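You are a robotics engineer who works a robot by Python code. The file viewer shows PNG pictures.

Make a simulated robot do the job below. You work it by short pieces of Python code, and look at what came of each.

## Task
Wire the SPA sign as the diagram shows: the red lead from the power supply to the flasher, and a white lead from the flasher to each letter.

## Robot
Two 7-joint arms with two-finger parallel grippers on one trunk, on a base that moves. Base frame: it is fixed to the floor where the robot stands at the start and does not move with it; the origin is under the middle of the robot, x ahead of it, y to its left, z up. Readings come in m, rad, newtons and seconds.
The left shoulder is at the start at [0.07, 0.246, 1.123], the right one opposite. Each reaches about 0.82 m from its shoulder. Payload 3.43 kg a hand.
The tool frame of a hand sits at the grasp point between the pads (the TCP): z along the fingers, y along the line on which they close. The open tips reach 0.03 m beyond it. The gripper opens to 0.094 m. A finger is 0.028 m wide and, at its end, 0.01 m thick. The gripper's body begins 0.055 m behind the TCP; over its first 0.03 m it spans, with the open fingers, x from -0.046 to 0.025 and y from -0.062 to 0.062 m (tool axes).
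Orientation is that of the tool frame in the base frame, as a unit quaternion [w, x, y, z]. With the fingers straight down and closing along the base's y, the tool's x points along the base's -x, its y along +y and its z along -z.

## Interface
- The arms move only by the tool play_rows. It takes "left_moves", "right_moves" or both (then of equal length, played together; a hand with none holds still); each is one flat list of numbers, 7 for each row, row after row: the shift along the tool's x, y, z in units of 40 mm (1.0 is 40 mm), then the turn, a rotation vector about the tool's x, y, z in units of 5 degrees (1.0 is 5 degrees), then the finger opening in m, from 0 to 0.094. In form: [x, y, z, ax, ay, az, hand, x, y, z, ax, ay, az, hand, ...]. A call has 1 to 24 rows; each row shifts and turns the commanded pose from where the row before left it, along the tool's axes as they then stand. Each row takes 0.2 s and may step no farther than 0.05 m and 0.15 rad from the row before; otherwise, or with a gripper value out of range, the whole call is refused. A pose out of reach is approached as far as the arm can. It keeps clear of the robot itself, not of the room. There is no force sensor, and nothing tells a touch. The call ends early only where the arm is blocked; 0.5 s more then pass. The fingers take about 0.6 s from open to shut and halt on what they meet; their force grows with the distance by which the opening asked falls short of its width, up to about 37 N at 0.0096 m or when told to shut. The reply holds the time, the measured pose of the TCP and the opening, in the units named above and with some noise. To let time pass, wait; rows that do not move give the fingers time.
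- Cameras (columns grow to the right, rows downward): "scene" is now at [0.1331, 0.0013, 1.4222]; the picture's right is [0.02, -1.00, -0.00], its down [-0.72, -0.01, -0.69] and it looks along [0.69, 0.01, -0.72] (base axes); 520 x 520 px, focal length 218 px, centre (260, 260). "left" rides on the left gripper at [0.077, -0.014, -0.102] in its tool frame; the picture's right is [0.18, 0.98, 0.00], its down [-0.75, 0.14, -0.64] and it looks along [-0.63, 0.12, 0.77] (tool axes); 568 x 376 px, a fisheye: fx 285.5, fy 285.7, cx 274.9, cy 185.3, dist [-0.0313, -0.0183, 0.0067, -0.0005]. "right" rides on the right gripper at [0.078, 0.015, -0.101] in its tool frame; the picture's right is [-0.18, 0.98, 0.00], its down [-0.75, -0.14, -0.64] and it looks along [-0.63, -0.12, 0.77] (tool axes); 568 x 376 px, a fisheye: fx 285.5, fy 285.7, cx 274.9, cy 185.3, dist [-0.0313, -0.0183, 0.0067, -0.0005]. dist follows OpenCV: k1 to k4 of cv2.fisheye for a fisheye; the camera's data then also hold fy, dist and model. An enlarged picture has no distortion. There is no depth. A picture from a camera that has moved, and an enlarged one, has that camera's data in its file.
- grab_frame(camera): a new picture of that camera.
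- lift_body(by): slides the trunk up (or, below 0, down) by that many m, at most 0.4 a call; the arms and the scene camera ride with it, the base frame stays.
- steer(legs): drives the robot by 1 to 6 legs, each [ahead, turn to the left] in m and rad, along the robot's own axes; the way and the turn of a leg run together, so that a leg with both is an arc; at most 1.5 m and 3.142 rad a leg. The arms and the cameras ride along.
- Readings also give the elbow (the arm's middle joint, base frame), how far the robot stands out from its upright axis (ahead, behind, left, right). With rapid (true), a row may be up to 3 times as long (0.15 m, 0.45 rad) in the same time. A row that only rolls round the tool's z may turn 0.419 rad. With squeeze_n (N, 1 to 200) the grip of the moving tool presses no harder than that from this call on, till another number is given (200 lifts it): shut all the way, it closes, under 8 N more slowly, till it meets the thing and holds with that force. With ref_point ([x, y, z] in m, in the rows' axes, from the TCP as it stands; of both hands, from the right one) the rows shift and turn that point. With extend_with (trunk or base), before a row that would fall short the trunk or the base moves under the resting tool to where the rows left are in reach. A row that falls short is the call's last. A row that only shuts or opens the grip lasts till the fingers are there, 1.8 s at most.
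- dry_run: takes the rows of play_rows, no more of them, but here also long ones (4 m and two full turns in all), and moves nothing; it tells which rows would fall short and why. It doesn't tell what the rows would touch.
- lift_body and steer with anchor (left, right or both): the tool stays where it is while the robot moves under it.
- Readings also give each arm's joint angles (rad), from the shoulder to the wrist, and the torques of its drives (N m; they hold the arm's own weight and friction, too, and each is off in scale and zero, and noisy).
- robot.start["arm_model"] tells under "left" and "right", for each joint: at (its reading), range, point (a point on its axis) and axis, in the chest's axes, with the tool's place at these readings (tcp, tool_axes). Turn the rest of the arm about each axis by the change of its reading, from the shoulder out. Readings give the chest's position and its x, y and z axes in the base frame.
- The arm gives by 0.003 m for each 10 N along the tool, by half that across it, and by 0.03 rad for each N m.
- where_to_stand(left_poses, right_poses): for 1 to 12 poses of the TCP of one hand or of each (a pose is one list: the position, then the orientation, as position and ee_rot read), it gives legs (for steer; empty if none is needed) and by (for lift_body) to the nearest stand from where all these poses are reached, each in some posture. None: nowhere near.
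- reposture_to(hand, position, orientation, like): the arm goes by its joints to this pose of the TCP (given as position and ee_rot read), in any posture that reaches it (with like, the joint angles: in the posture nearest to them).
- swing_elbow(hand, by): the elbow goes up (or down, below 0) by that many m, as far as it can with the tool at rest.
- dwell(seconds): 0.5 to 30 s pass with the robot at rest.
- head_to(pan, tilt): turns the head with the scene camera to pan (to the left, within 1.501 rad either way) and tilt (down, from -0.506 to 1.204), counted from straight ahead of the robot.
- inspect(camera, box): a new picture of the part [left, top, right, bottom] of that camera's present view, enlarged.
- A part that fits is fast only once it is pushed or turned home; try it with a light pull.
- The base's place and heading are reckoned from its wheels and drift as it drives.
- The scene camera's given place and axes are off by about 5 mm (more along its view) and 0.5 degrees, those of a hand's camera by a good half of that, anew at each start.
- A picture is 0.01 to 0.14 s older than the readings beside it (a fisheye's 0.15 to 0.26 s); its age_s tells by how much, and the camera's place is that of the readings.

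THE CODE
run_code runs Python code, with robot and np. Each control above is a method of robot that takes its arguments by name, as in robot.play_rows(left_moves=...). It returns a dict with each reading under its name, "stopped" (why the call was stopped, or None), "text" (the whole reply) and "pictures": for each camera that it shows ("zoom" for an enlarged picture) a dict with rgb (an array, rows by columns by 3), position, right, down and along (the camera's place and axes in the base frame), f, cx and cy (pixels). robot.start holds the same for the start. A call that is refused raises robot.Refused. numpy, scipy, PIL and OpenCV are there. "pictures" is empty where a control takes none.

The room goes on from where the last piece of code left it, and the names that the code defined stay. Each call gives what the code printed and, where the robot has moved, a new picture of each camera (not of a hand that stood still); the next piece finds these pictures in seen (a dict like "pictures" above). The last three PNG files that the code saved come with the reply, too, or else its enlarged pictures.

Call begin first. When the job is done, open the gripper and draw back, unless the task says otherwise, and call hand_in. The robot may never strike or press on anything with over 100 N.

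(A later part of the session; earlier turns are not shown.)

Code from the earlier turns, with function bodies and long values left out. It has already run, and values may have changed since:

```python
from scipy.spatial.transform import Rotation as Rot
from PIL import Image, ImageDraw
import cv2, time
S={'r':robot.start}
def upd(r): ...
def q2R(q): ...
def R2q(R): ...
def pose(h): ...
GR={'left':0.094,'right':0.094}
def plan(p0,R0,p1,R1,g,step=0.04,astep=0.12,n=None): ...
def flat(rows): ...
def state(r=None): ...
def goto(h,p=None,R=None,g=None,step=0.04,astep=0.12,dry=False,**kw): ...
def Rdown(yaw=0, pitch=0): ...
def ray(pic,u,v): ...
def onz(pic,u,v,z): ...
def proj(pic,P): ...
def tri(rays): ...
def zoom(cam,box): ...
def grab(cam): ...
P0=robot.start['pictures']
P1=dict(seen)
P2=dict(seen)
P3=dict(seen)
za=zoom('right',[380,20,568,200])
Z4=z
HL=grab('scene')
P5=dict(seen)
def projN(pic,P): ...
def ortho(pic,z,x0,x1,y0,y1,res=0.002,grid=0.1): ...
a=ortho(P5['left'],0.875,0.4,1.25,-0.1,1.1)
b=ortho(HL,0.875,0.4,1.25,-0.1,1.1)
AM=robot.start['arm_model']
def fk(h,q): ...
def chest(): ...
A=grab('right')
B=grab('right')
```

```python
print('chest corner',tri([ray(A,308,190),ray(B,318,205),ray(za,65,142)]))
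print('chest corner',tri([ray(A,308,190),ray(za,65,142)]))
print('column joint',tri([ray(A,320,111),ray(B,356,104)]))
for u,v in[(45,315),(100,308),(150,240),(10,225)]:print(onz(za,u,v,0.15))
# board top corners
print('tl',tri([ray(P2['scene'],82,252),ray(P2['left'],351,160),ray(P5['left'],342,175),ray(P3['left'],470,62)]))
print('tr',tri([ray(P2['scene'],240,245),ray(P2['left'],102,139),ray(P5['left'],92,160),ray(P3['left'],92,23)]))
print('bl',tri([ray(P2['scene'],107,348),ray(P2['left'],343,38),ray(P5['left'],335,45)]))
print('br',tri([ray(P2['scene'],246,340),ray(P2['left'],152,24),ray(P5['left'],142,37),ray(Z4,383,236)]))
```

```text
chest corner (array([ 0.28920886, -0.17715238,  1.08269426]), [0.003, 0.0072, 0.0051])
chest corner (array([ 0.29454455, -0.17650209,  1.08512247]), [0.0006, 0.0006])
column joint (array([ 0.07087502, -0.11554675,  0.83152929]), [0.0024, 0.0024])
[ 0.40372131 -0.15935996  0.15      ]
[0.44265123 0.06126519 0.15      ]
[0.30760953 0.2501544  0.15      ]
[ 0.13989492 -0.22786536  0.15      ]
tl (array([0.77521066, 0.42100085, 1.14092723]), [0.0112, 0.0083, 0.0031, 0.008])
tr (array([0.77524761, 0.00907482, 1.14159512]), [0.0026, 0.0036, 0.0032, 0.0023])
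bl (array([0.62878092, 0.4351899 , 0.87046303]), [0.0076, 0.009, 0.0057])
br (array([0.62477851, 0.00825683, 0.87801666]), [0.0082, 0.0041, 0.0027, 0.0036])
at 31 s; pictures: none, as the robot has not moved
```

```python
from scipy.optimize import least_squares
def Rz(d): return Rot.from_euler('z',d,degrees=True).as_matrix()
def Ry(d): return Rot.from_euler('y',d,degrees=True).as_matrix()
def Rx(d): return Rot.from_euler('x',d,degrees=True).as_matrix()
def fkf(h,q):
    m=AMn[h];R=np.eye(3);t=np.zeros(3);pts=[];ax=[]
    for i in range(7):
        p=m['p'][i];a=m['a'][i];K=m['K'][i];d=q[i]-m['at'][i]
        pts.append(R@p+t);ax.append(R@a)
        Ri=np.eye(3)+np.sin(d)*K+(1-np.cos(d))*(K@K)
        t=t+R@(p-Ri@p);R=R@Ri
    return R@m['tcp']+t,R@m['R'],np.array(pts),np.array(ax)
AMn={}
for h in AM:
    a=np.array(AM[h]['axis']);a/=np.linalg.norm(a,axis=1)[:,None]
    AMn[h]=dict(p=np.array(AM[h]['point']),a=a,K=[np.array([[0,-v[2],v[1]],[v[2],0,-v[0]],[-v[1],v[0],0]]) for v in a],at=np.array(AM[h]['at']),tcp=np.array(AM[h]['tcp']),R=np.array(AM[h]['tool_axes']).T,lo=np.array(AM[h]['range'])[:,0],hi=np.array(AM[h]['range'])[:,1])
def ik(h,p,R,stand,q0,margin=0.05,it=80):
    x,y,hd,z=stand;Rb=Rz(hd);p=Rb.T@(np.array(p)-[x,y,z]);R=Rb.T@R
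    lo=AMn[h]['lo']+margin;hi=AMn[h]['hi']-margin;q=np.clip(np.array(q0,float),lo,hi)
    for k in range(it):
        t,Rt,pts,ax=fkf(h,q)
        e=np.r_[p-t,0.3*Rot.from_matrix(R@Rt.T).as_rotvec()]
        if np.linalg.norm(e)<3e-4:break
        J=np.vstack([np.cross(ax,t-pts).T,0.3*ax.T])
        for _ in range(2):
            dq=J.T@np.linalg.solve(J@J.T+1e-4*np.eye(6),e)
            blk=((q<=lo+1e-6)&(dq<0))|((q>=hi-1e-6)&(dq>0))
            if not blk.any():break
            J=J.copy();J[:,blk]=0
        dq*=min(1,0.3/max(abs(dq).max(),1e-9))
        q=np.clip(q+dq,lo,hi)
    return q,np.linalg.norm(e),pts@Rb.T+[x,y,z]
LEAN=28.7
def Rboard(yaw,side=1,beta=0):
    z=np.array([-np.sin(np.radians(LEAN)),0,-np.cos(np.radians(LEAN))]);x=np.array([0,side*1.,0]);y=np.cross(z,x)
    return Rz(yaw)@np.c_[x,y,z]@Ry(beta)
q0=S['r']['left_joint angles']
pg=np.array([0.767,0.218,1.133])
for stand in [(0.18,0,-5,1.25),(0.30,0,-5,1.25),(0.30,0.0,-5,1.15),(0.28,0.1,20,1.25),(0.28,0.1,0,1.25),(0.3,0.15,30,1.25)]:
  for side in(1,-1):
    o=[]
    for b in(0,):
        q=list(q0);q[6]=0.0 if side<0 else 2.9
        for q7 in(-2.5,0,2.5):
            q[6]=q7
            qq,e,pts=ik('left',pg,Rboard(0,side,b),stand,q)
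            if e<1e-3:break
        o.append(round(e,3));o.append(np.round(qq,2))
        for pp,yw in(([0.91,0.515,1.133],-90),([0.91,0.6,1.133],90)):
            q2,e,pts=ik('left',pp,Rboard(yw,side,b),stand,qq);o.append(round(e,3))
    print(stand,side,o)
```

```text
(0.18, 0, -5, 1.25) 1 [np.float64(0.0), array([ 2.12,  0.16,  0.2 ,  0.88,  0.57, -2.19, -0.67]), np.float64(0.041), np.float64(0.165)]
(0.18, 0, -5, 1.25) -1 [np.float64(0.001), array([ 1.72,  0.53,  1.43,  0.89,  0.05, -2.81, -2.95]), np.float64(0.466), np.float64(0.164)]
(0.3, 0, -5, 1.25) 1 [np.float64(0.0), array([ 2.54,  0.3 ,  0.19,  1.64,  0.27, -1.75, -0.75]), np.float64(0.0), np.float64(0.073)]
(0.3, 0, -5, 1.25) -1 [np.float64(0.0), array([ 1.89,  0.91,  1.3 ,  1.64, -0.09, -2.42, -2.95]), np.float64(0.406), np.float64(0.083)]
(0.3, 0.0, -5, 1.15) 1 [np.float64(0.0), array([ 2.71,  0.15,  0.09,  1.54,  0.6 , -2.07, -0.71]), np.float64(0.0), np.float64(0.099)]
(0.3, 0.0, -5, 1.15) -1 [np.float64(0.0), array([ 2.31,  0.78,  0.98,  1.54,  0.27, -2.54, -2.95]), np.float64(0.427), np.float64(0.094)]
(0.28, 0.1, 20, 1.25) 1 [np.float64(0.0), array([ 1.92, -0.35,  0.83,  0.59,  0.47, -2.43, -0.22]), np.float64(0.031), np.float64(0.108)]
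(0.28, 0.1, 20, 1.25) -1 [np.float64(0.0), array([ 1.71, -0.26,  1.45,  0.59,  0.09, -2.76, -2.95]), np.float64(0.424), np.float64(0.103)]
(0.28, 0.1, 0, 1.25) 1 [np.float64(0.0), array([ 2.36, -0.02,  0.35,  1.34,  0.52, -1.86, -0.63]), np.float64(0.0), np.float64(0.036)]
(0.28, 0.1, 0, 1.25) -1 [np.float64(0.0), array([ 1.81,  0.46,  1.37,  1.34, -0.08, -2.35, -2.94]), np.float64(0.381), np.float64(0.033)]
(0.3, 0.15, 30, 1.25) 1 [np.float64(0.074), array([ 1.62, -0.35,  1.73,  0.69, -0.34, -2.57,  0.17]), np.float64(0.041), np.float64(0.111)]
(0.3, 0.15, 30, 1.25) -1 [np.float64(0.051), array([ 1.89, -0.35,  1.23,  0.84,  0.03, -2.22,  2.95]), np.float64(0.041), np.float64(0.122)]
at 31 s; pictures: none, as the robot has not moved
```

```python
goto('right',[0.50,-0.38,1.22],Rdown(150,0))
r=upd(robot.steer(legs=[[0.115,0]])); print(r['stopped']); state()
Rg=Rboard(0,1,0)
up=-Rg[:,2]
goto('left',pg+0.12*up,Rg,dry=True)
```

```text
None
left [0.7054 0.2879 1.3818] [0.    0.041 0.999 0.   ] w 0.0941 elb [0.4548, 0.4493, 1.4217]
right [ 0.606  -0.391   1.2233] [-0.001  0.966 -0.259  0.004] w 0.0939 elb [0.3555, -0.5577, 1.2693]
t 33.8 base [0.2913, -0.0188, -0.086] chest [0.2892, -0.0162, 1.2516]
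every row is in reach
at 34 s; pictures: scene, right, left
```

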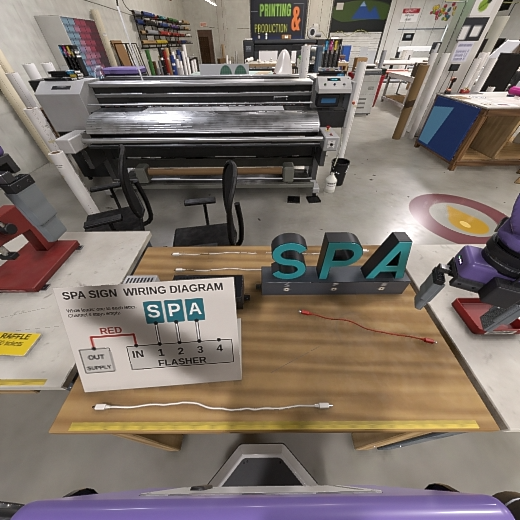

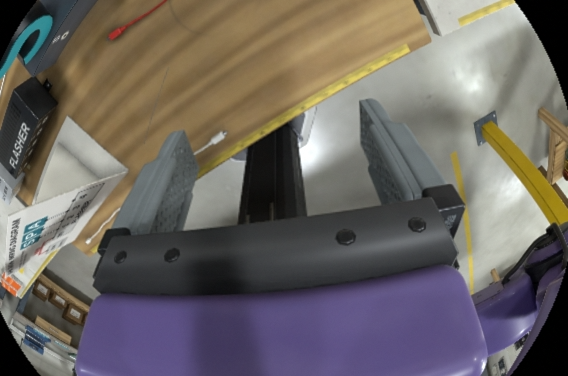

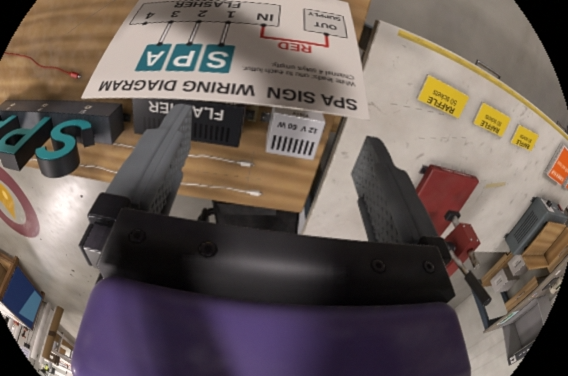

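```python
P7=dict(seen)
goto('left',[0.74,0.55,1.25],Rdown(-5,0)); A=grab('left')
goto('left',[0.80,0.55,1.17],Rdown(-40,0)); B=grab('left'); state()
a=ortho(A,0.875,0.55,1.35,0.25,0.95,res=0.0014,grid=0.05);b=ortho(B,0.875,0.55,1.35,0.25,0.95,res=0.0014,grid=0.05);c=ortho(P7['left'],0.875,0.55,1.35,0.25,0.95,res=0.0014,grid=0.05)
Image.fromarray(np.hstack([np.array(a),np.array(b),np.array(c)])).save('o1.png')
Image.fromarray(A['rgb']).save('a.png')
```

```text
off left [-0.0112 -0.1306  0.0637] 0.006
left [0.7997 0.5501 1.1696] [0.    0.344 0.939 0.001] w 0.0941 elb [0.4751, 0.4938, 1.2913]
right [ 0.6097 -0.3924  1.2209] [ 0.001  0.966 -0.258  0.002] w 0.0939 elb [0.3555, -0.5577, 1.2693]
t 37.8 base [0.2914, -0.0188, -0.086] chest [0.2934, -0.0171, 1.2511]
at 38 s; pictures: scene, right, left, o1.png, a.png
```

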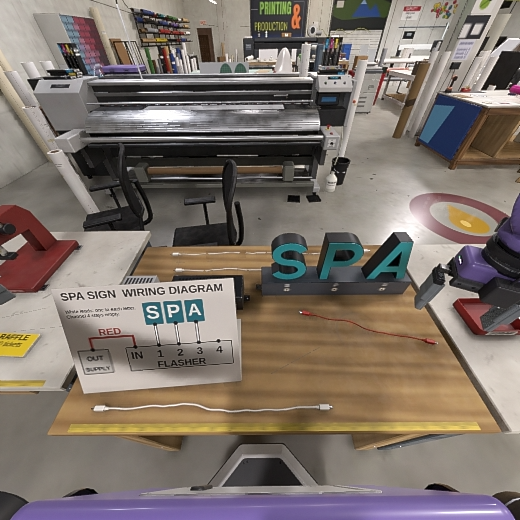

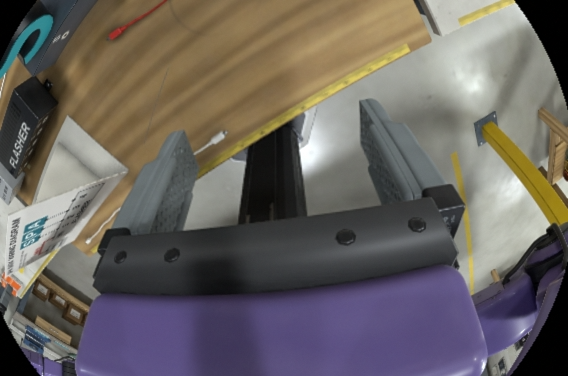

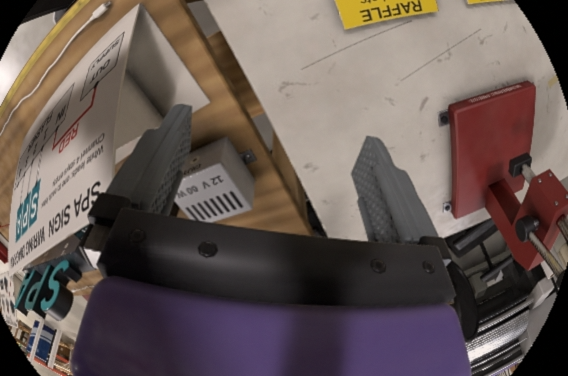

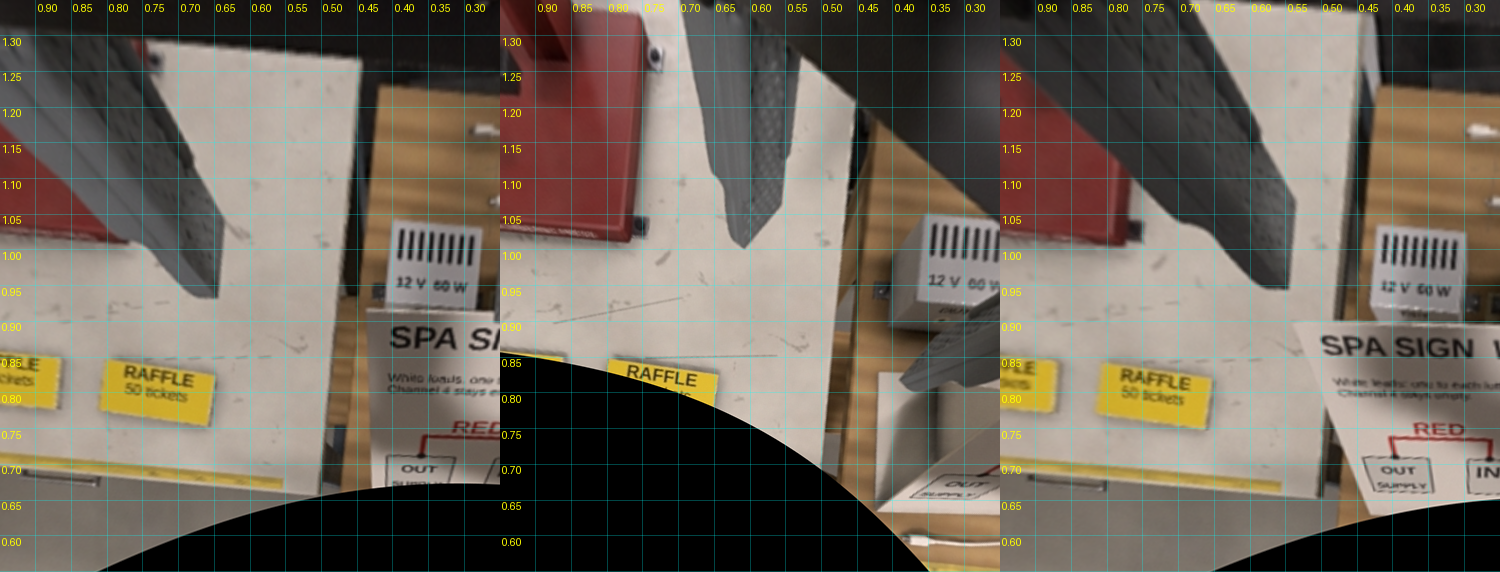

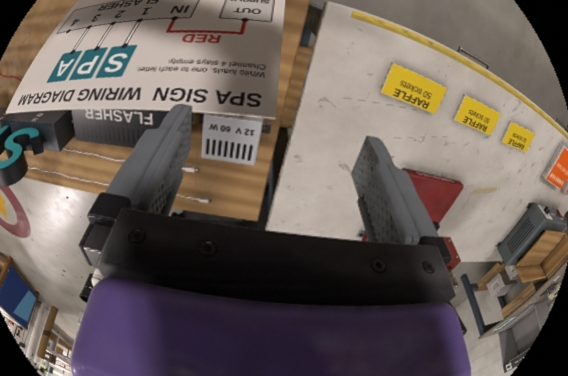

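```python
class Short(Exception):pass
def goto(h,p=None,R=None,g=None,step=0.04,astep=0.12,dry=False,check=True,tol=0.006,**kw):
    p0,R0=pose(h)
    if p is None:p=p0
    if R is None:R=R0
    if g is None:g=GR[h]
    p=np.array(p,float)
    rows=plan(p0,R0,p,R,g,step,astep)
    if dry or check:
        r=robot.dry_run(**{h+'_moves':flat(plan(p0,R0,p,R,g,n=min(24,len(rows))))})
        ok=r['text'].startswith('every row is in reach')
        if dry: print(r['text']);return ok
        if not ok: raise Short(r['text'])
    GR[h]=g
    for i in range(0,len(rows),24):
        r=upd(robot.play_rows(**{h+'_moves':flat(rows[i:i+24])},**kw))
        if r['stopped']: raise Short('STOPPED '+str(r['stopped']))
    p2,R2=pose(h)
    e=np.linalg.norm(p2-p); a=np.linalg.norm(Rot.from_matrix(R2.T@R).as_rotvec())
    if e>tol or a>0.04: raise Short('off %s %s %.3f'%(h,np.round(p2-p,4),a))
    return r
def grip(h,g,n=1,**kw):
    GR[h]=g
    r=upd(robot.play_rows(**{h+'_moves':[0,0,0,0,0,0,g]*n},**kw));print('width',r[h+'_gripper_width']);return r
print('tl',tri([ray(P7['left'],368,119),ray(A,273,119),ray(P7['scene'],58,287)]))
print('tr',tri([ray(P7['left'],80,98),ray(A,3,113),ray(P7['scene'],236,277)]))
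goto('left',[0.80,0.45,1.28],Rdown(-60,0))
goto('left',pg+0.10*up,Rg,g=0.05);state();print(S['r']['left_joint angles'])
```

```text
tl (array([0.78300363, 0.42484009, 1.13725088]), [0.003, 0.0065, 0.0047])
tr (array([7.70841898e-01, 6.99988378e-04, 1.14256092e+00]), [0.0014, 0.0037, 0.0027])
left [0.8161 0.2177 1.2166] [-0.175  0.685  0.685 -0.175] w 0.0497 elb [0.6037, 0.3667, 1.3829]
right [ 0.6107 -0.3916  1.2205] [ 0.001  0.966 -0.258  0.002] w 0.0939 elb [0.3555, -0.5577, 1.2693]
t 42.0 base [0.2914, -0.0188, -0.086] chest [0.2933, -0.0178, 1.2515]
[2.199, 0.665, 0.942, 1.269, 0.255, -2.573, 0.042]
at 42 s; pictures: scene, left
```

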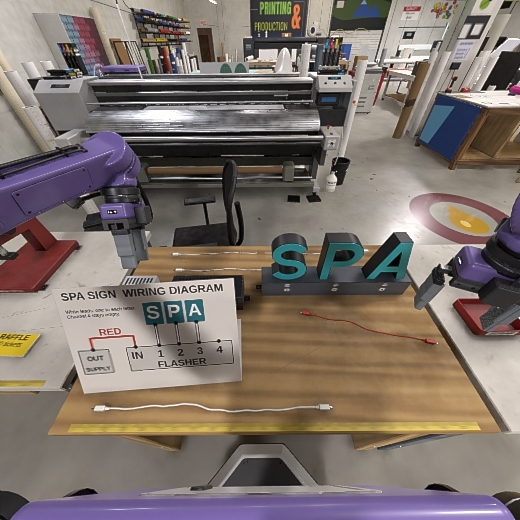

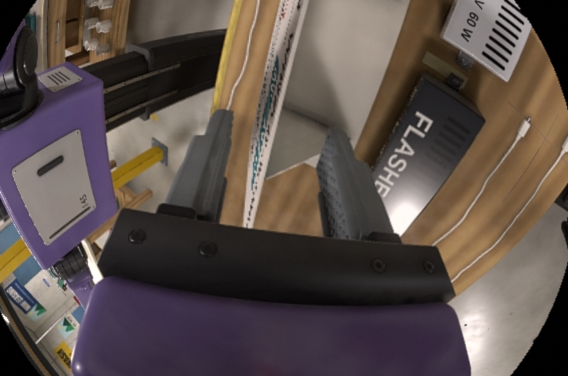

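```python
L=seen['left']
p,R=pose('left')
for u,v in[(307,2),(283,90),(252,226)]:
    P=onz(L,u,v,1.141);print(P,R.T@(P-p))
for u,v in[(279,2),(263,90),(251,170)]:
    P=onz(L,u,v,0.876);print(P,R.T@(P-p))
z=zoom('left',[210,40,350,180])
```

```text
[0.78153863 0.29111801 1.141     ] [0.07341801 0.00593474 0.08291337]
[0.77876607 0.22674844 1.141     ] [0.00904844 0.00350193 0.08424321]
[0.77625191 0.08484819 1.141     ] [-0.13285181  0.00129585  0.08544911]
[0.62542755 0.2736509  0.876     ] [ 0.0559509  -0.00394136  0.39031886]
[0.62795778 0.10720737 0.876     ] [-0.11049263 -0.00172117  0.38910525]
[ 0.63239833 -0.07641409  0.876     ] [-0.29411409  0.00217525  0.38697536]
at 42 s; pictures: 063_zoom.png
```

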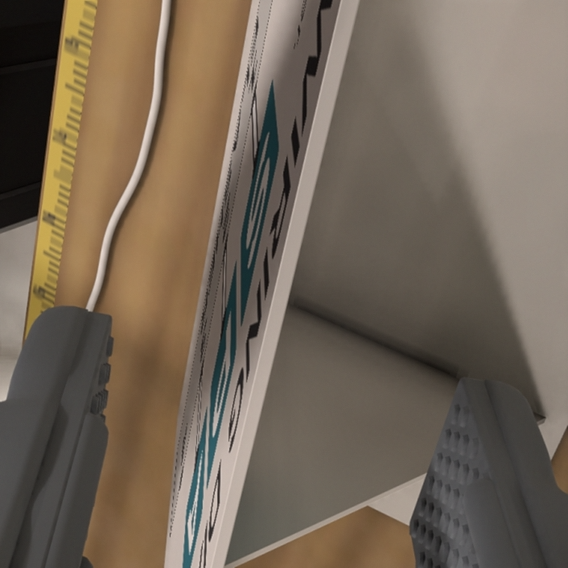

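```python
p,R=pose('left')
pg=p+R@np.array([-0.004,0.003,0.102])
goto('left',pg,Rg,step=0.02)
grip('left',0.02);grip('left',0.0,2);state()
BOARD0=(pose('left'),S['r']['robot x, y, heading']);T0=S['r']['left_joint torques'];print(T0)
```

```text
width 0.0194
width 0.0073
left [0.7684 0.215  1.1281] [-0.175  0.687  0.682 -0.181] w 0.0073 elb [0.5901, 0.4117, 1.3339]
right [ 0.6111 -0.3918  1.2207] [ 0.001  0.966 -0.258  0.002] w 0.0939 elb [0.3569, -0.5581, 1.2667]
t 45.6 base [0.2914, -0.0188, -0.086] chest [0.2927, -0.0178, 1.2496]
[14.08, -3.03, 6.85, -0.23, 0.13, 0.08, 0.19]
at 46 s; pictures: scene, left
```

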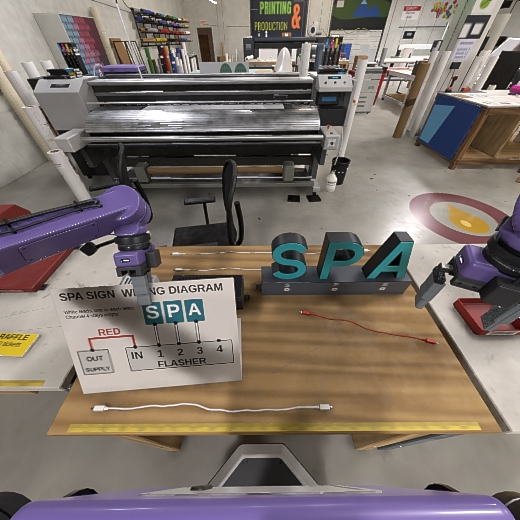

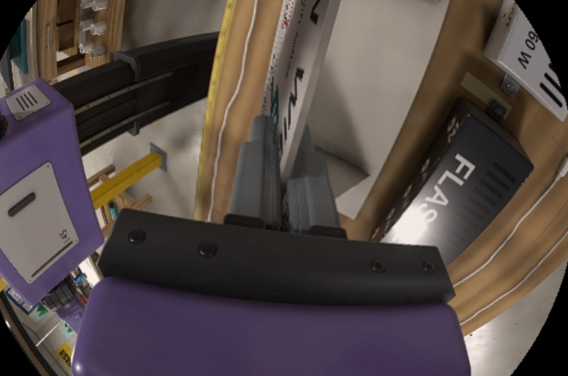

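```python
G0=seen['left']
goto('left',pg+[-0.008,0,0.05],Rg,step=0.015);state();print(S['r']['left_joint torques'])
z=zoom('scene',[30,240,270,440])
```

```text
left [0.7617 0.2129 1.1753] [-0.176  0.683  0.688 -0.17 ] w 0.0071 elb [0.5792, 0.4103, 1.3601]
right [ 0.6111 -0.3919  1.2207] [ 0.001  0.966 -0.258  0.002] w 0.0939 elb [0.3569, -0.5581, 1.2667]
t 46.9 base [0.2914, -0.0188, -0.086] chest [0.2944, -0.0185, 1.2506]
[15.2, -2.68, 7.42, -0.57, 0.63, -0.09, 0.02]
at 47 s; pictures: scene, left, 071_zoom.png
```

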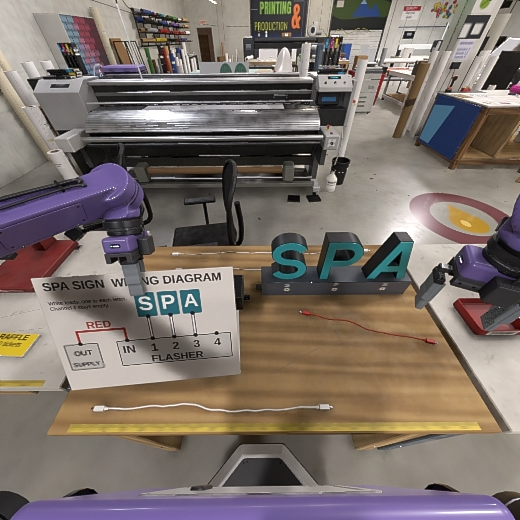

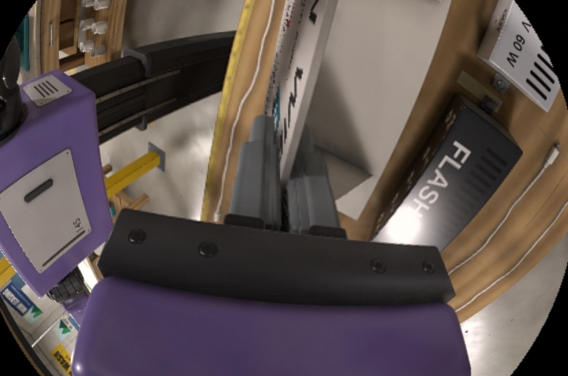

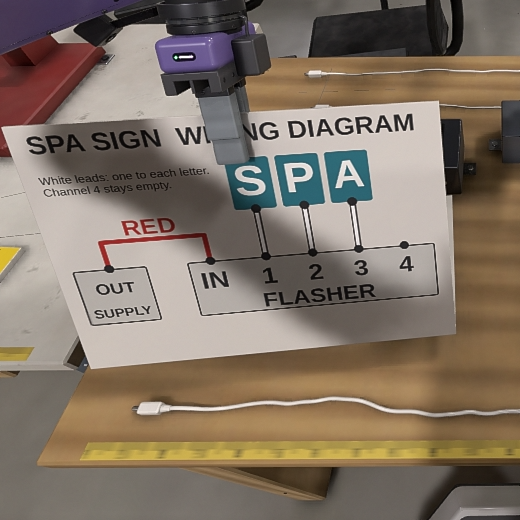

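```python
zg=pg[2]
goto('left',[0.745,0.36,zg+0.07],Rg,step=0.02)
goto('left',[0.745,0.50,zg+0.07],Rboard(-20),step=0.02,astep=0.06)
print(S['r']['left_joint angles'])
goto('left',[0.77,0.51,zg+0.07],Rboard(-88),step=0.02,astep=0.07)
state();print(S['r']['left_joint angles'])
goto('left',[0.91,0.50,zg+0.03],Rboard(-88),dry=True)
```

```text
[2.681, 1.066, 0.333, 1.36, -0.152, -2.635, -0.799]
left [0.7717 0.51   1.1944] [-0.25   0.968  0.016  0.   ] w 0.0071 elb [0.4555, 0.5037, 1.287]
right [ 0.6099 -0.3923  1.2209] [ 0.001  0.966 -0.258  0.002] w 0.0939 elb [0.3542, -0.5594, 1.2692]
t 55.9 base [0.2915, -0.0188, -0.086] chest [0.2939, -0.0172, 1.2532]
[2.543, 1.45, 0.833, 1.744, -0.948, -2.503, -1.916]
every row is in reach
at 56 s; pictures: scene, left
```

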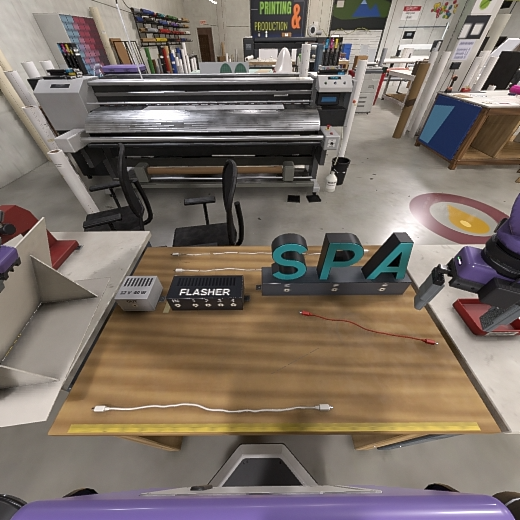

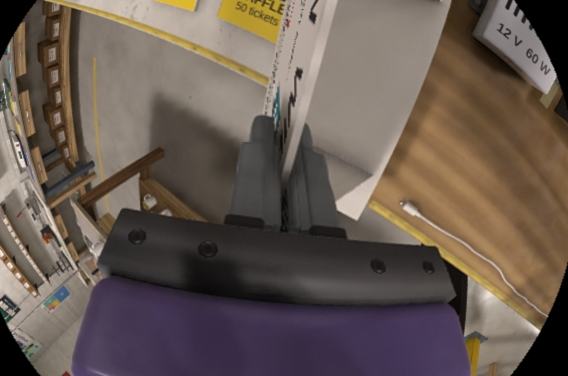

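```python
for x in(0.97,0.95,0.93):
    if goto('left',[x,0.50,zg+0.025],Rboard(-88),dry=True):break
goto('left',[x,0.50,zg+0.025],Rboard(-88),step=0.02);state()
r=upd(robot.head_to(pan=0.7,tilt=0.8))
z=zoom('scene',[120,130,380,390])
L=grab('left')
ortho(L,0.875,0.6,1.3,0.25,0.95,res=0.0014,grid=0.05).save('o1.png')
Image.fromarray(z['rgb']).save('a.png')
```

```text
every row is in reach
left [0.9696 0.4982 1.1509] [-0.247  0.969  0.016 -0.004] w 0.0071 elb [0.6466, 0.3404, 1.3022]
right [ 0.6096 -0.3922  1.2211] [ 0.001  0.966 -0.258  0.002] w 0.0939 elb [0.3558, -0.5564, 1.2687]
t 58.7 base [0.2914, -0.0188, -0.086] chest [0.2934, -0.0175, 1.2507]
at 60 s; pictures: scene, left, o1.png, a.png
```

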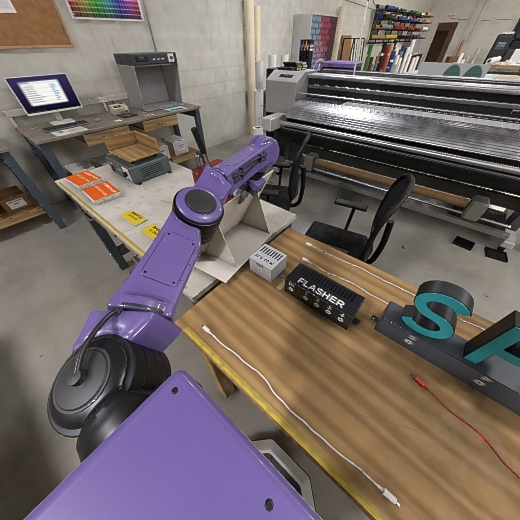

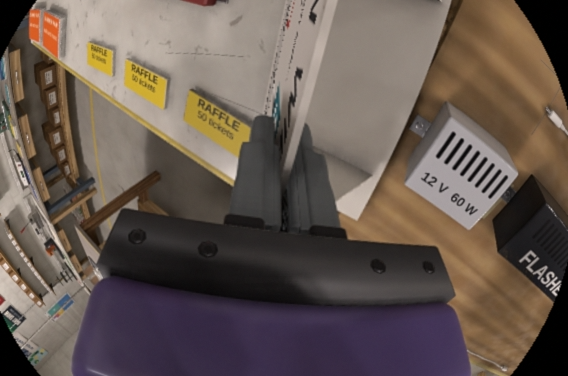

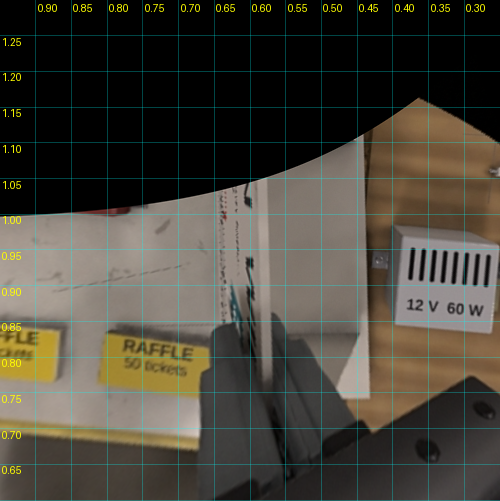

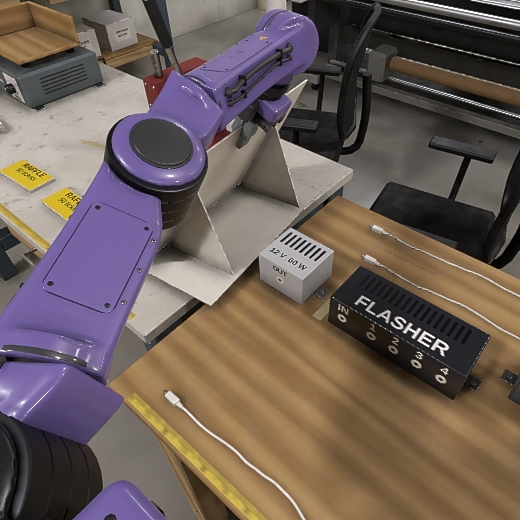

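```python
goto('left',[0.97,0.506,zg+0.02],Rboard(-88),step=0.01)
goto('left',[0.97,0.506,zg+0.002],Rboard(-88),step=0.005);state();print(S['r']['left_joint torques'])
Image.fromarray(grab('left')['rgb']).save('a.png')
goto('left',[0.97,0.506,zg-0.001],Rboard(-88),step=0.005);print(S['r']['left_joint torques'])
PARK=pose('left')
grip('left',0.015);grip('left',0.045,2)
```

```text
left [0.9706 0.5052 1.13  ] [-0.252  0.968  0.016 -0.004] w 0.0071 elb [0.6451, 0.3446, 1.2957]
right [ 0.611  -0.391   1.2206] [ 0.001  0.966 -0.258  0.002] w 0.0939 elb [0.3569, -0.5604, 1.2687]
t 62.0 base [0.2914, -0.0188, -0.086] chest [0.2938, -0.0182, 1.2502]
[17.97, -1.11, 2.96, -0.98, -0.53, -0.08, -0.04]
[18.0, -2.28, 3.09, -1.24, -0.2, 0.04, -0.03]
width 0.0152
width 0.045
at 65 s; pictures: scene, left, a.png
```

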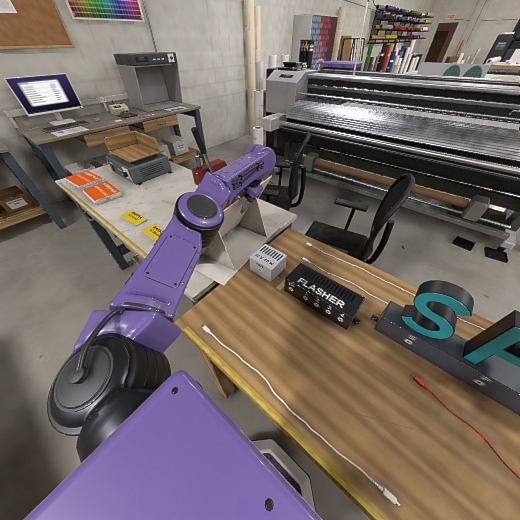

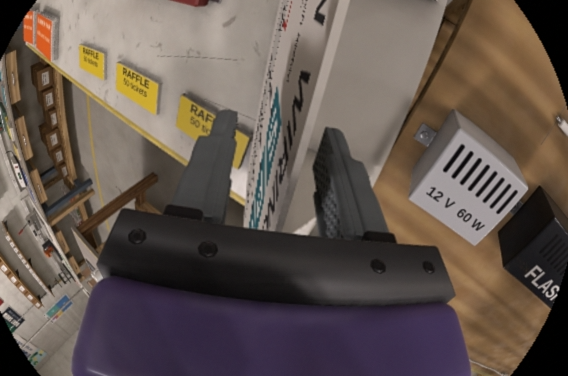

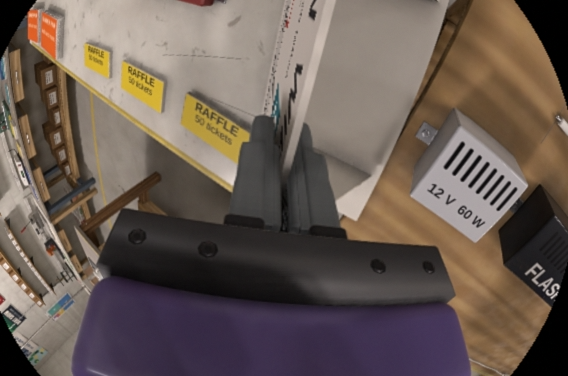

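```python
p,R=pose('left')
goto('left',p-0.10*R[:,2],R,step=0.02)
goto('left',[0.85,0.30,1.22],Rdown(-180,0),g=0.094)
r=upd(robot.head_to(pan=0.1,tilt=0.85))
state();print(S['r']['left_joint angles'])
```

```text
left [0.8491 0.3001 1.2213] [0.    1.    0.003 0.001] w 0.094 elb [0.5473, 0.4382, 1.3586]
right [ 0.6112 -0.3906  1.2207] [ 0.001  0.966 -0.258  0.002] w 0.0939 elb [0.3536, -0.557, 1.2679]
t 69.6 base [0.2915, -0.0188, -0.086] chest [0.294, -0.0177, 1.2504]
[2.288, 0.997, 1.049, 1.501, -0.499, -2.096, -1.908]
at 70 s; pictures: scene, left
```

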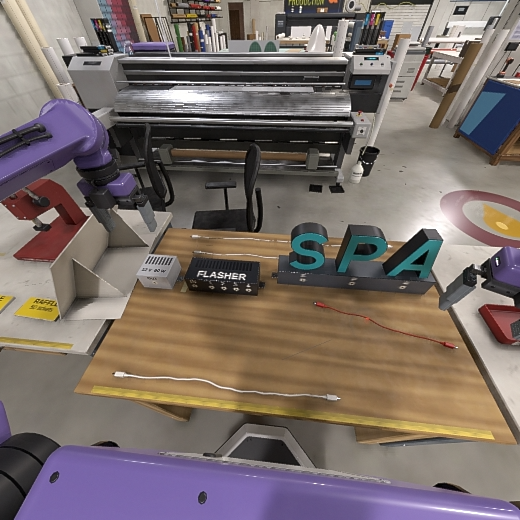

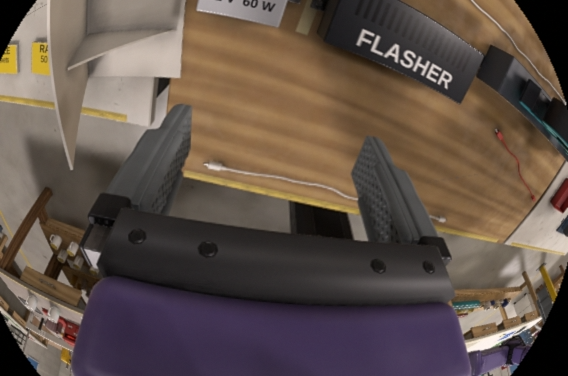

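```python
def Rtop(yaw=0,pitch=45,roll=0): return Rz(yaw)@Ry(-pitch)@np.diag([1.,-1,-1])@Rz(roll)
goto('left',[0.76,0.22,1.10],Rtop(-5,35))
goto('left',[0.77,0.20,0.96],Rtop(-5,55))
state();print(S['r']['left_joint angles'])
r=robot.grab_frame(camera='left');print(r['text']);print(r.keys())
z=zoom('left',[130,0,430,200]);print({k:v for k,v in z.items() if k!='rgb'})
```

```text
Traceback (most recent call last):
  File "code28", line 3, in <module>
    goto('left',[0.77,0.20,0.96],Rtop(-5,55))
    ~~~~^^^^^^^^^^^^^^^^^^^^^^^^^^^^^^^^^^^^^
  File "code20", line 13, in goto
    if not ok: raise Short(r['text'])
               ^^^^^^^^^^^^^^^^^^^^^^
Short: left hand would fall short: row 4 (row 4: joint 5 at its end (1 is at the shoulder); short by 0.004 m and 0.017 rad; another posture of the arm reaches the last pose; with extend_with the robot looks for a place from which the rows are in reach)
at 71 s; pictures: scene, left
```

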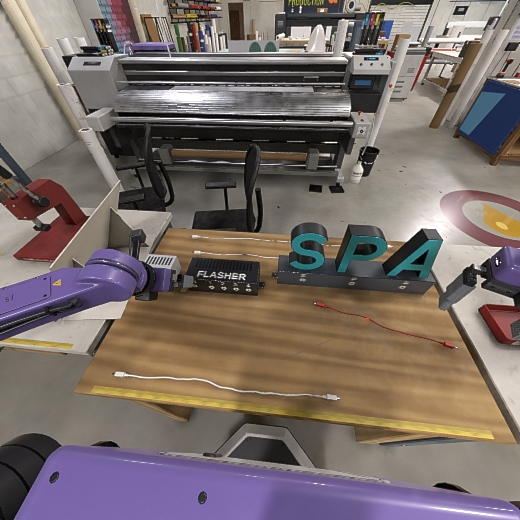

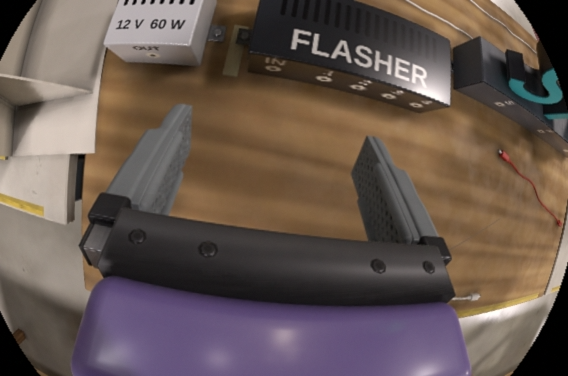

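```python
def crop(pic,box,s=4):
    im=Image.fromarray(pic['rgb']).crop(box);return im.resize((im.width*s,im.height*s),Image.BICUBIC)
a=crop(P0['scene'],(130,290,420,410));b=crop(P1['scene'],(130,300,420,420))
Image.fromarray(np.vstack([np.array(a),np.array(b)])).save('a.png')
print(S['r']['left_joint angles'],S['r']['left_elbow'])
```

```text
[2.171, 1.491, 0.976, 2.463, -1.655, -1.426, -1.676] [0.4576, 0.5015, 1.2664]
at 71 s; pictures: a.png
```

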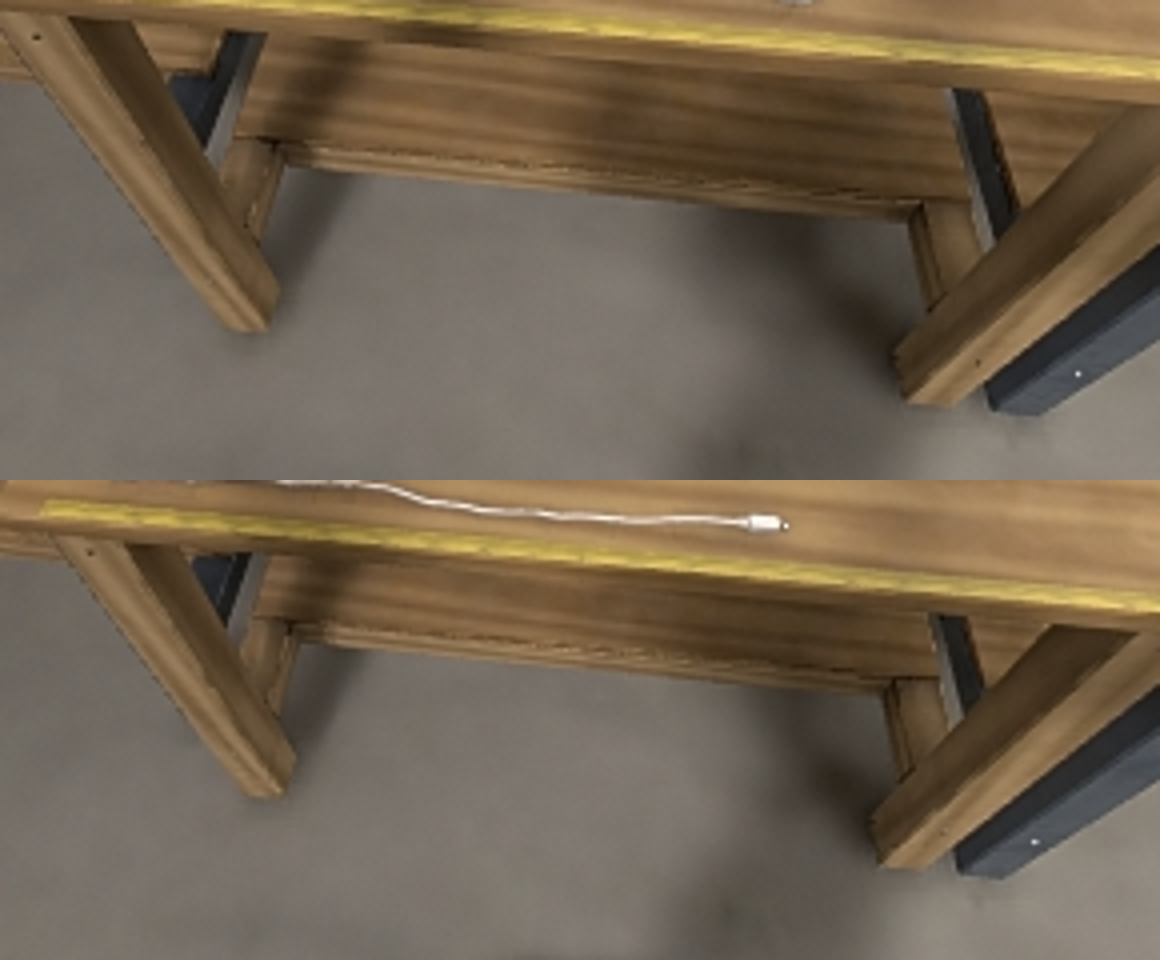

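```python
print(onz(P0['scene'],130+268/4,290+332/4,0),onz(P0['scene'],130+906/4,290+403/4,0))
for z in(0.1,0.15,0.2,0.25):print(z,onz(P0['scene'],198.75,325,z),onz(P0['scene'],130+920/4,290+203/4,z))
q0=[2.0,0.8,1.0,1.0,0,-2.3,-0.3]
for stand in [(0.30,-0.02,-5,1.15),(0.40,-0.02,-5,1.15),(0.44,-0.02,-5,1.15),(0.40,-0.02,-25,1.15),(0.40,-0.02,-40,1.15),(0.42,0.02,-30,1.15),(0.42,-0.02,-40,1.15),(0.42,-0.02,-40,1.2)]:
    o=[]
    for p in([1.165,0.28,0.905],[1.065,0.255,0.905],[1.15,0.12,0.905],[1.15,0.12,1.05]):
        for Rr in (Rdown(-95,0),Ry(-15)@Rdown(-95,0)):
            q,e,pts=ik('left',p,Rr,stand,q0);o.append(round(float(e),3))
    print(stand,o)
```

```text
[0.55144849 0.388783   0.        ] [ 0.47275071 -0.54648592  0.        ]
0.1 [0.81204093 0.41323353 0.1       ] [ 0.72370016 -0.60888429  0.1       ]
0.15 [0.78636626 0.39765595 0.15      ] [ 0.70136617 -0.58580971  0.15      ]
0.2 [0.76069159 0.38207837 0.2       ] [ 0.67903217 -0.56273513  0.2       ]
0.25 [0.73501692 0.36650079 0.25      ] [ 0.65669818 -0.53966054  0.25      ]
(0.3, -0.02, -5, 1.15) [0.156, 0.118, 0.05, 0.002, 0.145, 0.102, 0.141, 0.101]
(0.4, -0.02, -5, 1.15) [0.053, 0.004, 0.0, 0.0, 0.048, 0.0, 0.047, 0.0]
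(0.44, -0.02, -5, 1.15) [0.017, 0.0, 0.0, 0.0, 0.002, 0.0, 0.008, 0.0]
(0.4, -0.02, -25, 1.15) [0.0, 0.0, 0.0, 0.0, 0.0, 0.0, 0.0, 0.0]
(0.4, -0.02, -40, 1.15) [0.0, 0.0, 0.0, 0.0, 0.0, 0.0, 0.0, 0.0]
(0.42, 0.02, -30, 1.15) [0.0, 0.0, 0.0, 0.0, 0.0, 0.0, 0.0, 0.0]
(0.42, -0.02, -40, 1.15) [0.0, 0.0, 0.0, 0.0, 0.0, 0.0, 0.0, 0.0]
(0.42, -0.02, -40, 1.2) [0.0, 0.0, 0.0, 0.0, 0.0, 0.0, 0.0, 0.0]
at 71 s; pictures: none, as the robot has not moved
```

```python
goto('left',[0.80,0.2,1.15],Rtop(-5,10))
goto('left',[0.80,0.17,1.12],Rdown(-95,0))
goto('left',[0.80,0.15,1.05],Rdown(-5,15))
goto('left',[0.80,0.13,0.95],Rdown(-5,25))
state();print(S['r']['left_joint angles'])
r=robot.grab_frame(camera='left');print(r['text']);print(r.keys())
for i in range(4):
    z=zoom('left',[180,0,400,200]);print(z['position'],z['right'],z['along'],z['f'],z['cx'],z['cy'])
```

```text
left [0.7989 0.133  0.9504] [ 0.215  0.042  0.976 -0.01 ] w 0.094 elb [0.6213, 0.3213, 1.3897]
right [ 0.6103 -0.3924  1.2207] [ 0.001  0.966 -0.258  0.002] w 0.0939 elb [0.3553, -0.5597, 1.2661]
t 80.4 base [0.2915, -0.0188, -0.086] chest [0.2929, -0.0175, 1.2503]
[2.217, 0.463, 0.412, 2.084, -1.892, -0.661, 1.941]
taken
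dict_keys(['stopped', 'text', 'taken', 'pictures'])
[0.6871 0.1276 1.0104] [-0.0805  0.9935 -0.0797] [ 0.9015  0.0384 -0.431 ] 567.2 238.5 511.9
[0.6871 0.1276 1.0104] [-0.0805  0.9935 -0.0797] [ 0.9015  0.0384 -0.431 ] 567.2 238.5 511.9
[0.6871 0.1276 1.0104] [-0.0805  0.9935 -0.0797] [ 0.9015  0.0384 -0.431 ] 567.2 238.5 511.9
[0.6871 0.1276 1.0104] [-0.0805  0.9935 -0.0797] [ 0.9015  0.0384 -0.431 ] 567.2 238.5 511.9
at 80 s; pictures: scene, left, 118_zoom.png, 119_zoom.png, 120_zoom.png
```

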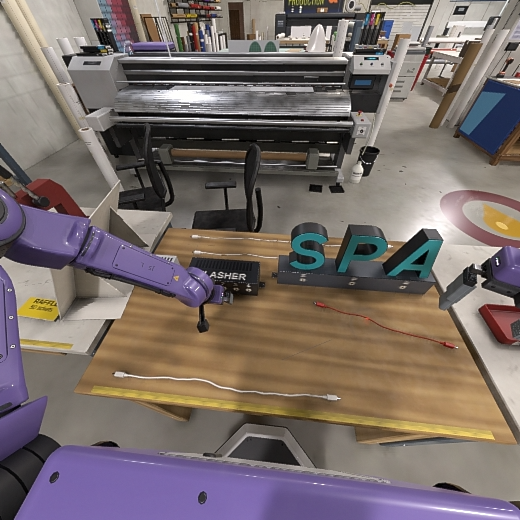

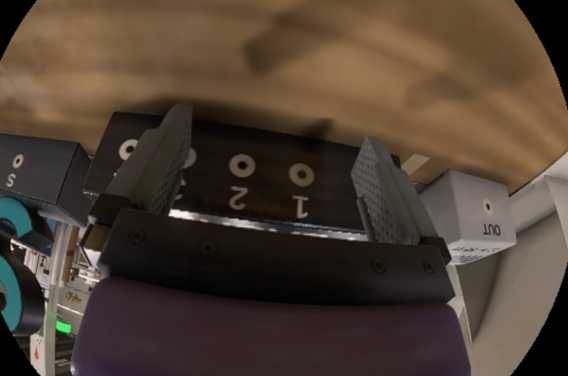

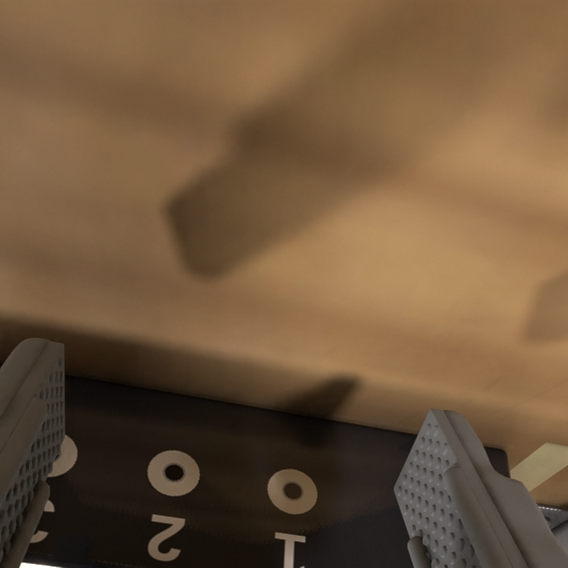

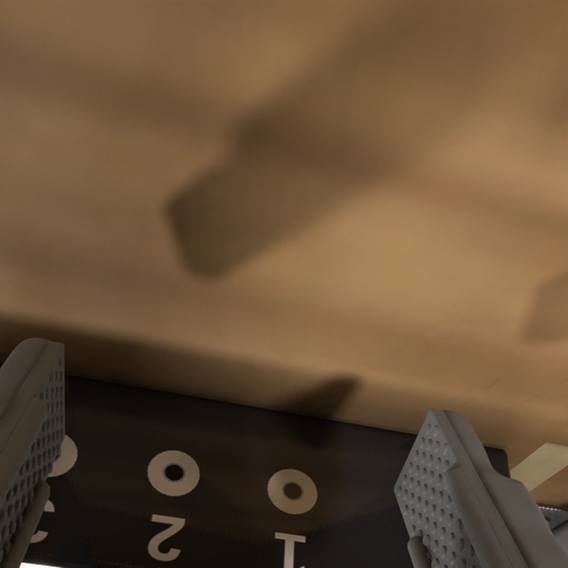

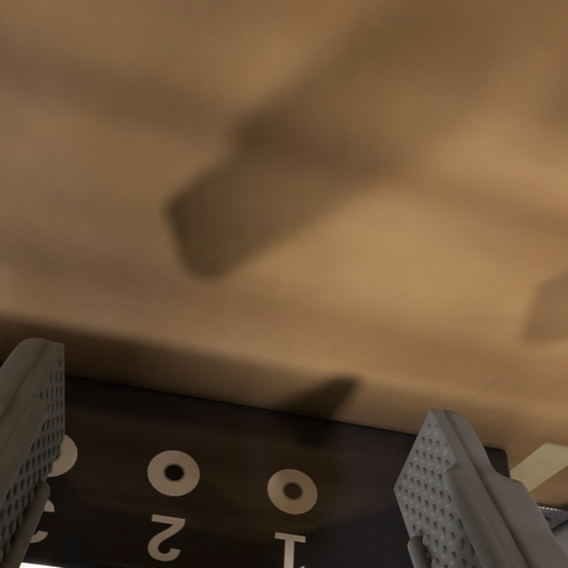

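```python
def zoomat(cam,P,half=48,pic=None):
    pic=pic or grab(cam)
    u,v=proj(pic,P);H,W=pic['rgb'].shape[:2]
    u=min(max(u,half),W-half);v=min(max(v,half),H-half)
    return zoom(cam,[u-half,v-half,u+half,v+half])
def rectify(pic,c,ex,ey,half,res):
    g=np.arange(-half,half+res/2,res);U,V=np.meshgrid(g,g)
    P=np.array(c)+U[...,None]*ex+V[...,None]*ey
    u,v=projN(pic,P)
    return cv2.remap(np.ascontiguousarray(pic['rgb']),u.astype(np.float32),v.astype(np.float32),cv2.INTER_CUBIC),g
L=grab('left')
for u,v in[(301,175),(242,165),(488,206),(18,161)]:print(onz(L,u,v,0.91))
print(tri([ray(L,301,175),ray(seen['scene'],211,286)]))
r=upd(robot.swing_elbow(hand='left',by=-0.15));print(r['left_joint angles'],r['left_elbow'])
CAL=[]
F0=np.array([0.875,0.11,0.91])
views=[([0.76,0.12,0.96],-5,20),([0.74,0.12,1.0],-5,10),([0.78,0.2,0.98],-30,15),([0.80,0.26,1.02],-55,10),([0.76,0.1,1.05],-5,0),([0.77,0.02,0.98],20,15),([0.80,-0.02,1.02],40,10),([0.70,0.1,0.95],-5,30)]
for p,yw,pt in views:
    try: goto('left',p,Rdown(yw,pt))
    except Short as e: print(e);continue
    upd(robot.dwell(seconds=0.5))
    pic=grab('left');CAL.append((pic,zoomat('left',F0,130,pic),pose('left'),S['r']['left_joint angles']))
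    print(S['r']['left_joint angles'])
Image.fromarray(np.vstack([np.hstack([c[0]['rgb'] for c in CAL[i:i+2]]) for i in range(0,len(CAL)//2*2,2)])).save('a.png')
```

```text
[0.87447967 0.15440256 0.91      ]
[0.86896126 0.11015013 0.91      ]
[0.89176696 0.36532532 0.91      ]
[ 0.90623346 -0.17646831  0.91      ]
(array([0.8495858 , 0.15281296, 0.92392223]), [0.0021, 0.0021])
[1.567, 0.965, 1.183, 2.084, -1.861, -1.283, 1.688] [0.5896, 0.4283, 1.2373]
[1.62, 0.949, 1.166, 2.169, -1.73, -1.377, 1.759]
[1.714, 0.956, 1.218, 2.178, -1.367, -1.513, 1.698]
[1.655, 1.23, 1.215, 2.101, -1.457, -1.272, 0.841]
[1.731, 1.295, 1.278, 1.937, -1.108, -1.491, 0.185]
[1.864, 0.81, 1.206, 1.976, -0.962, -1.625, 1.595]
[1.801, 0.469, 1.096, 1.901, -1.332, -1.454, 2.32]
[1.829, 0.297, 1.148, 1.613, -1.031, -1.548, 2.505]
[1.799, 0.829, 0.838, 2.41, -2.084, -1.389, 2.251]
at 97 s; pictures: scene, left, a.png
```

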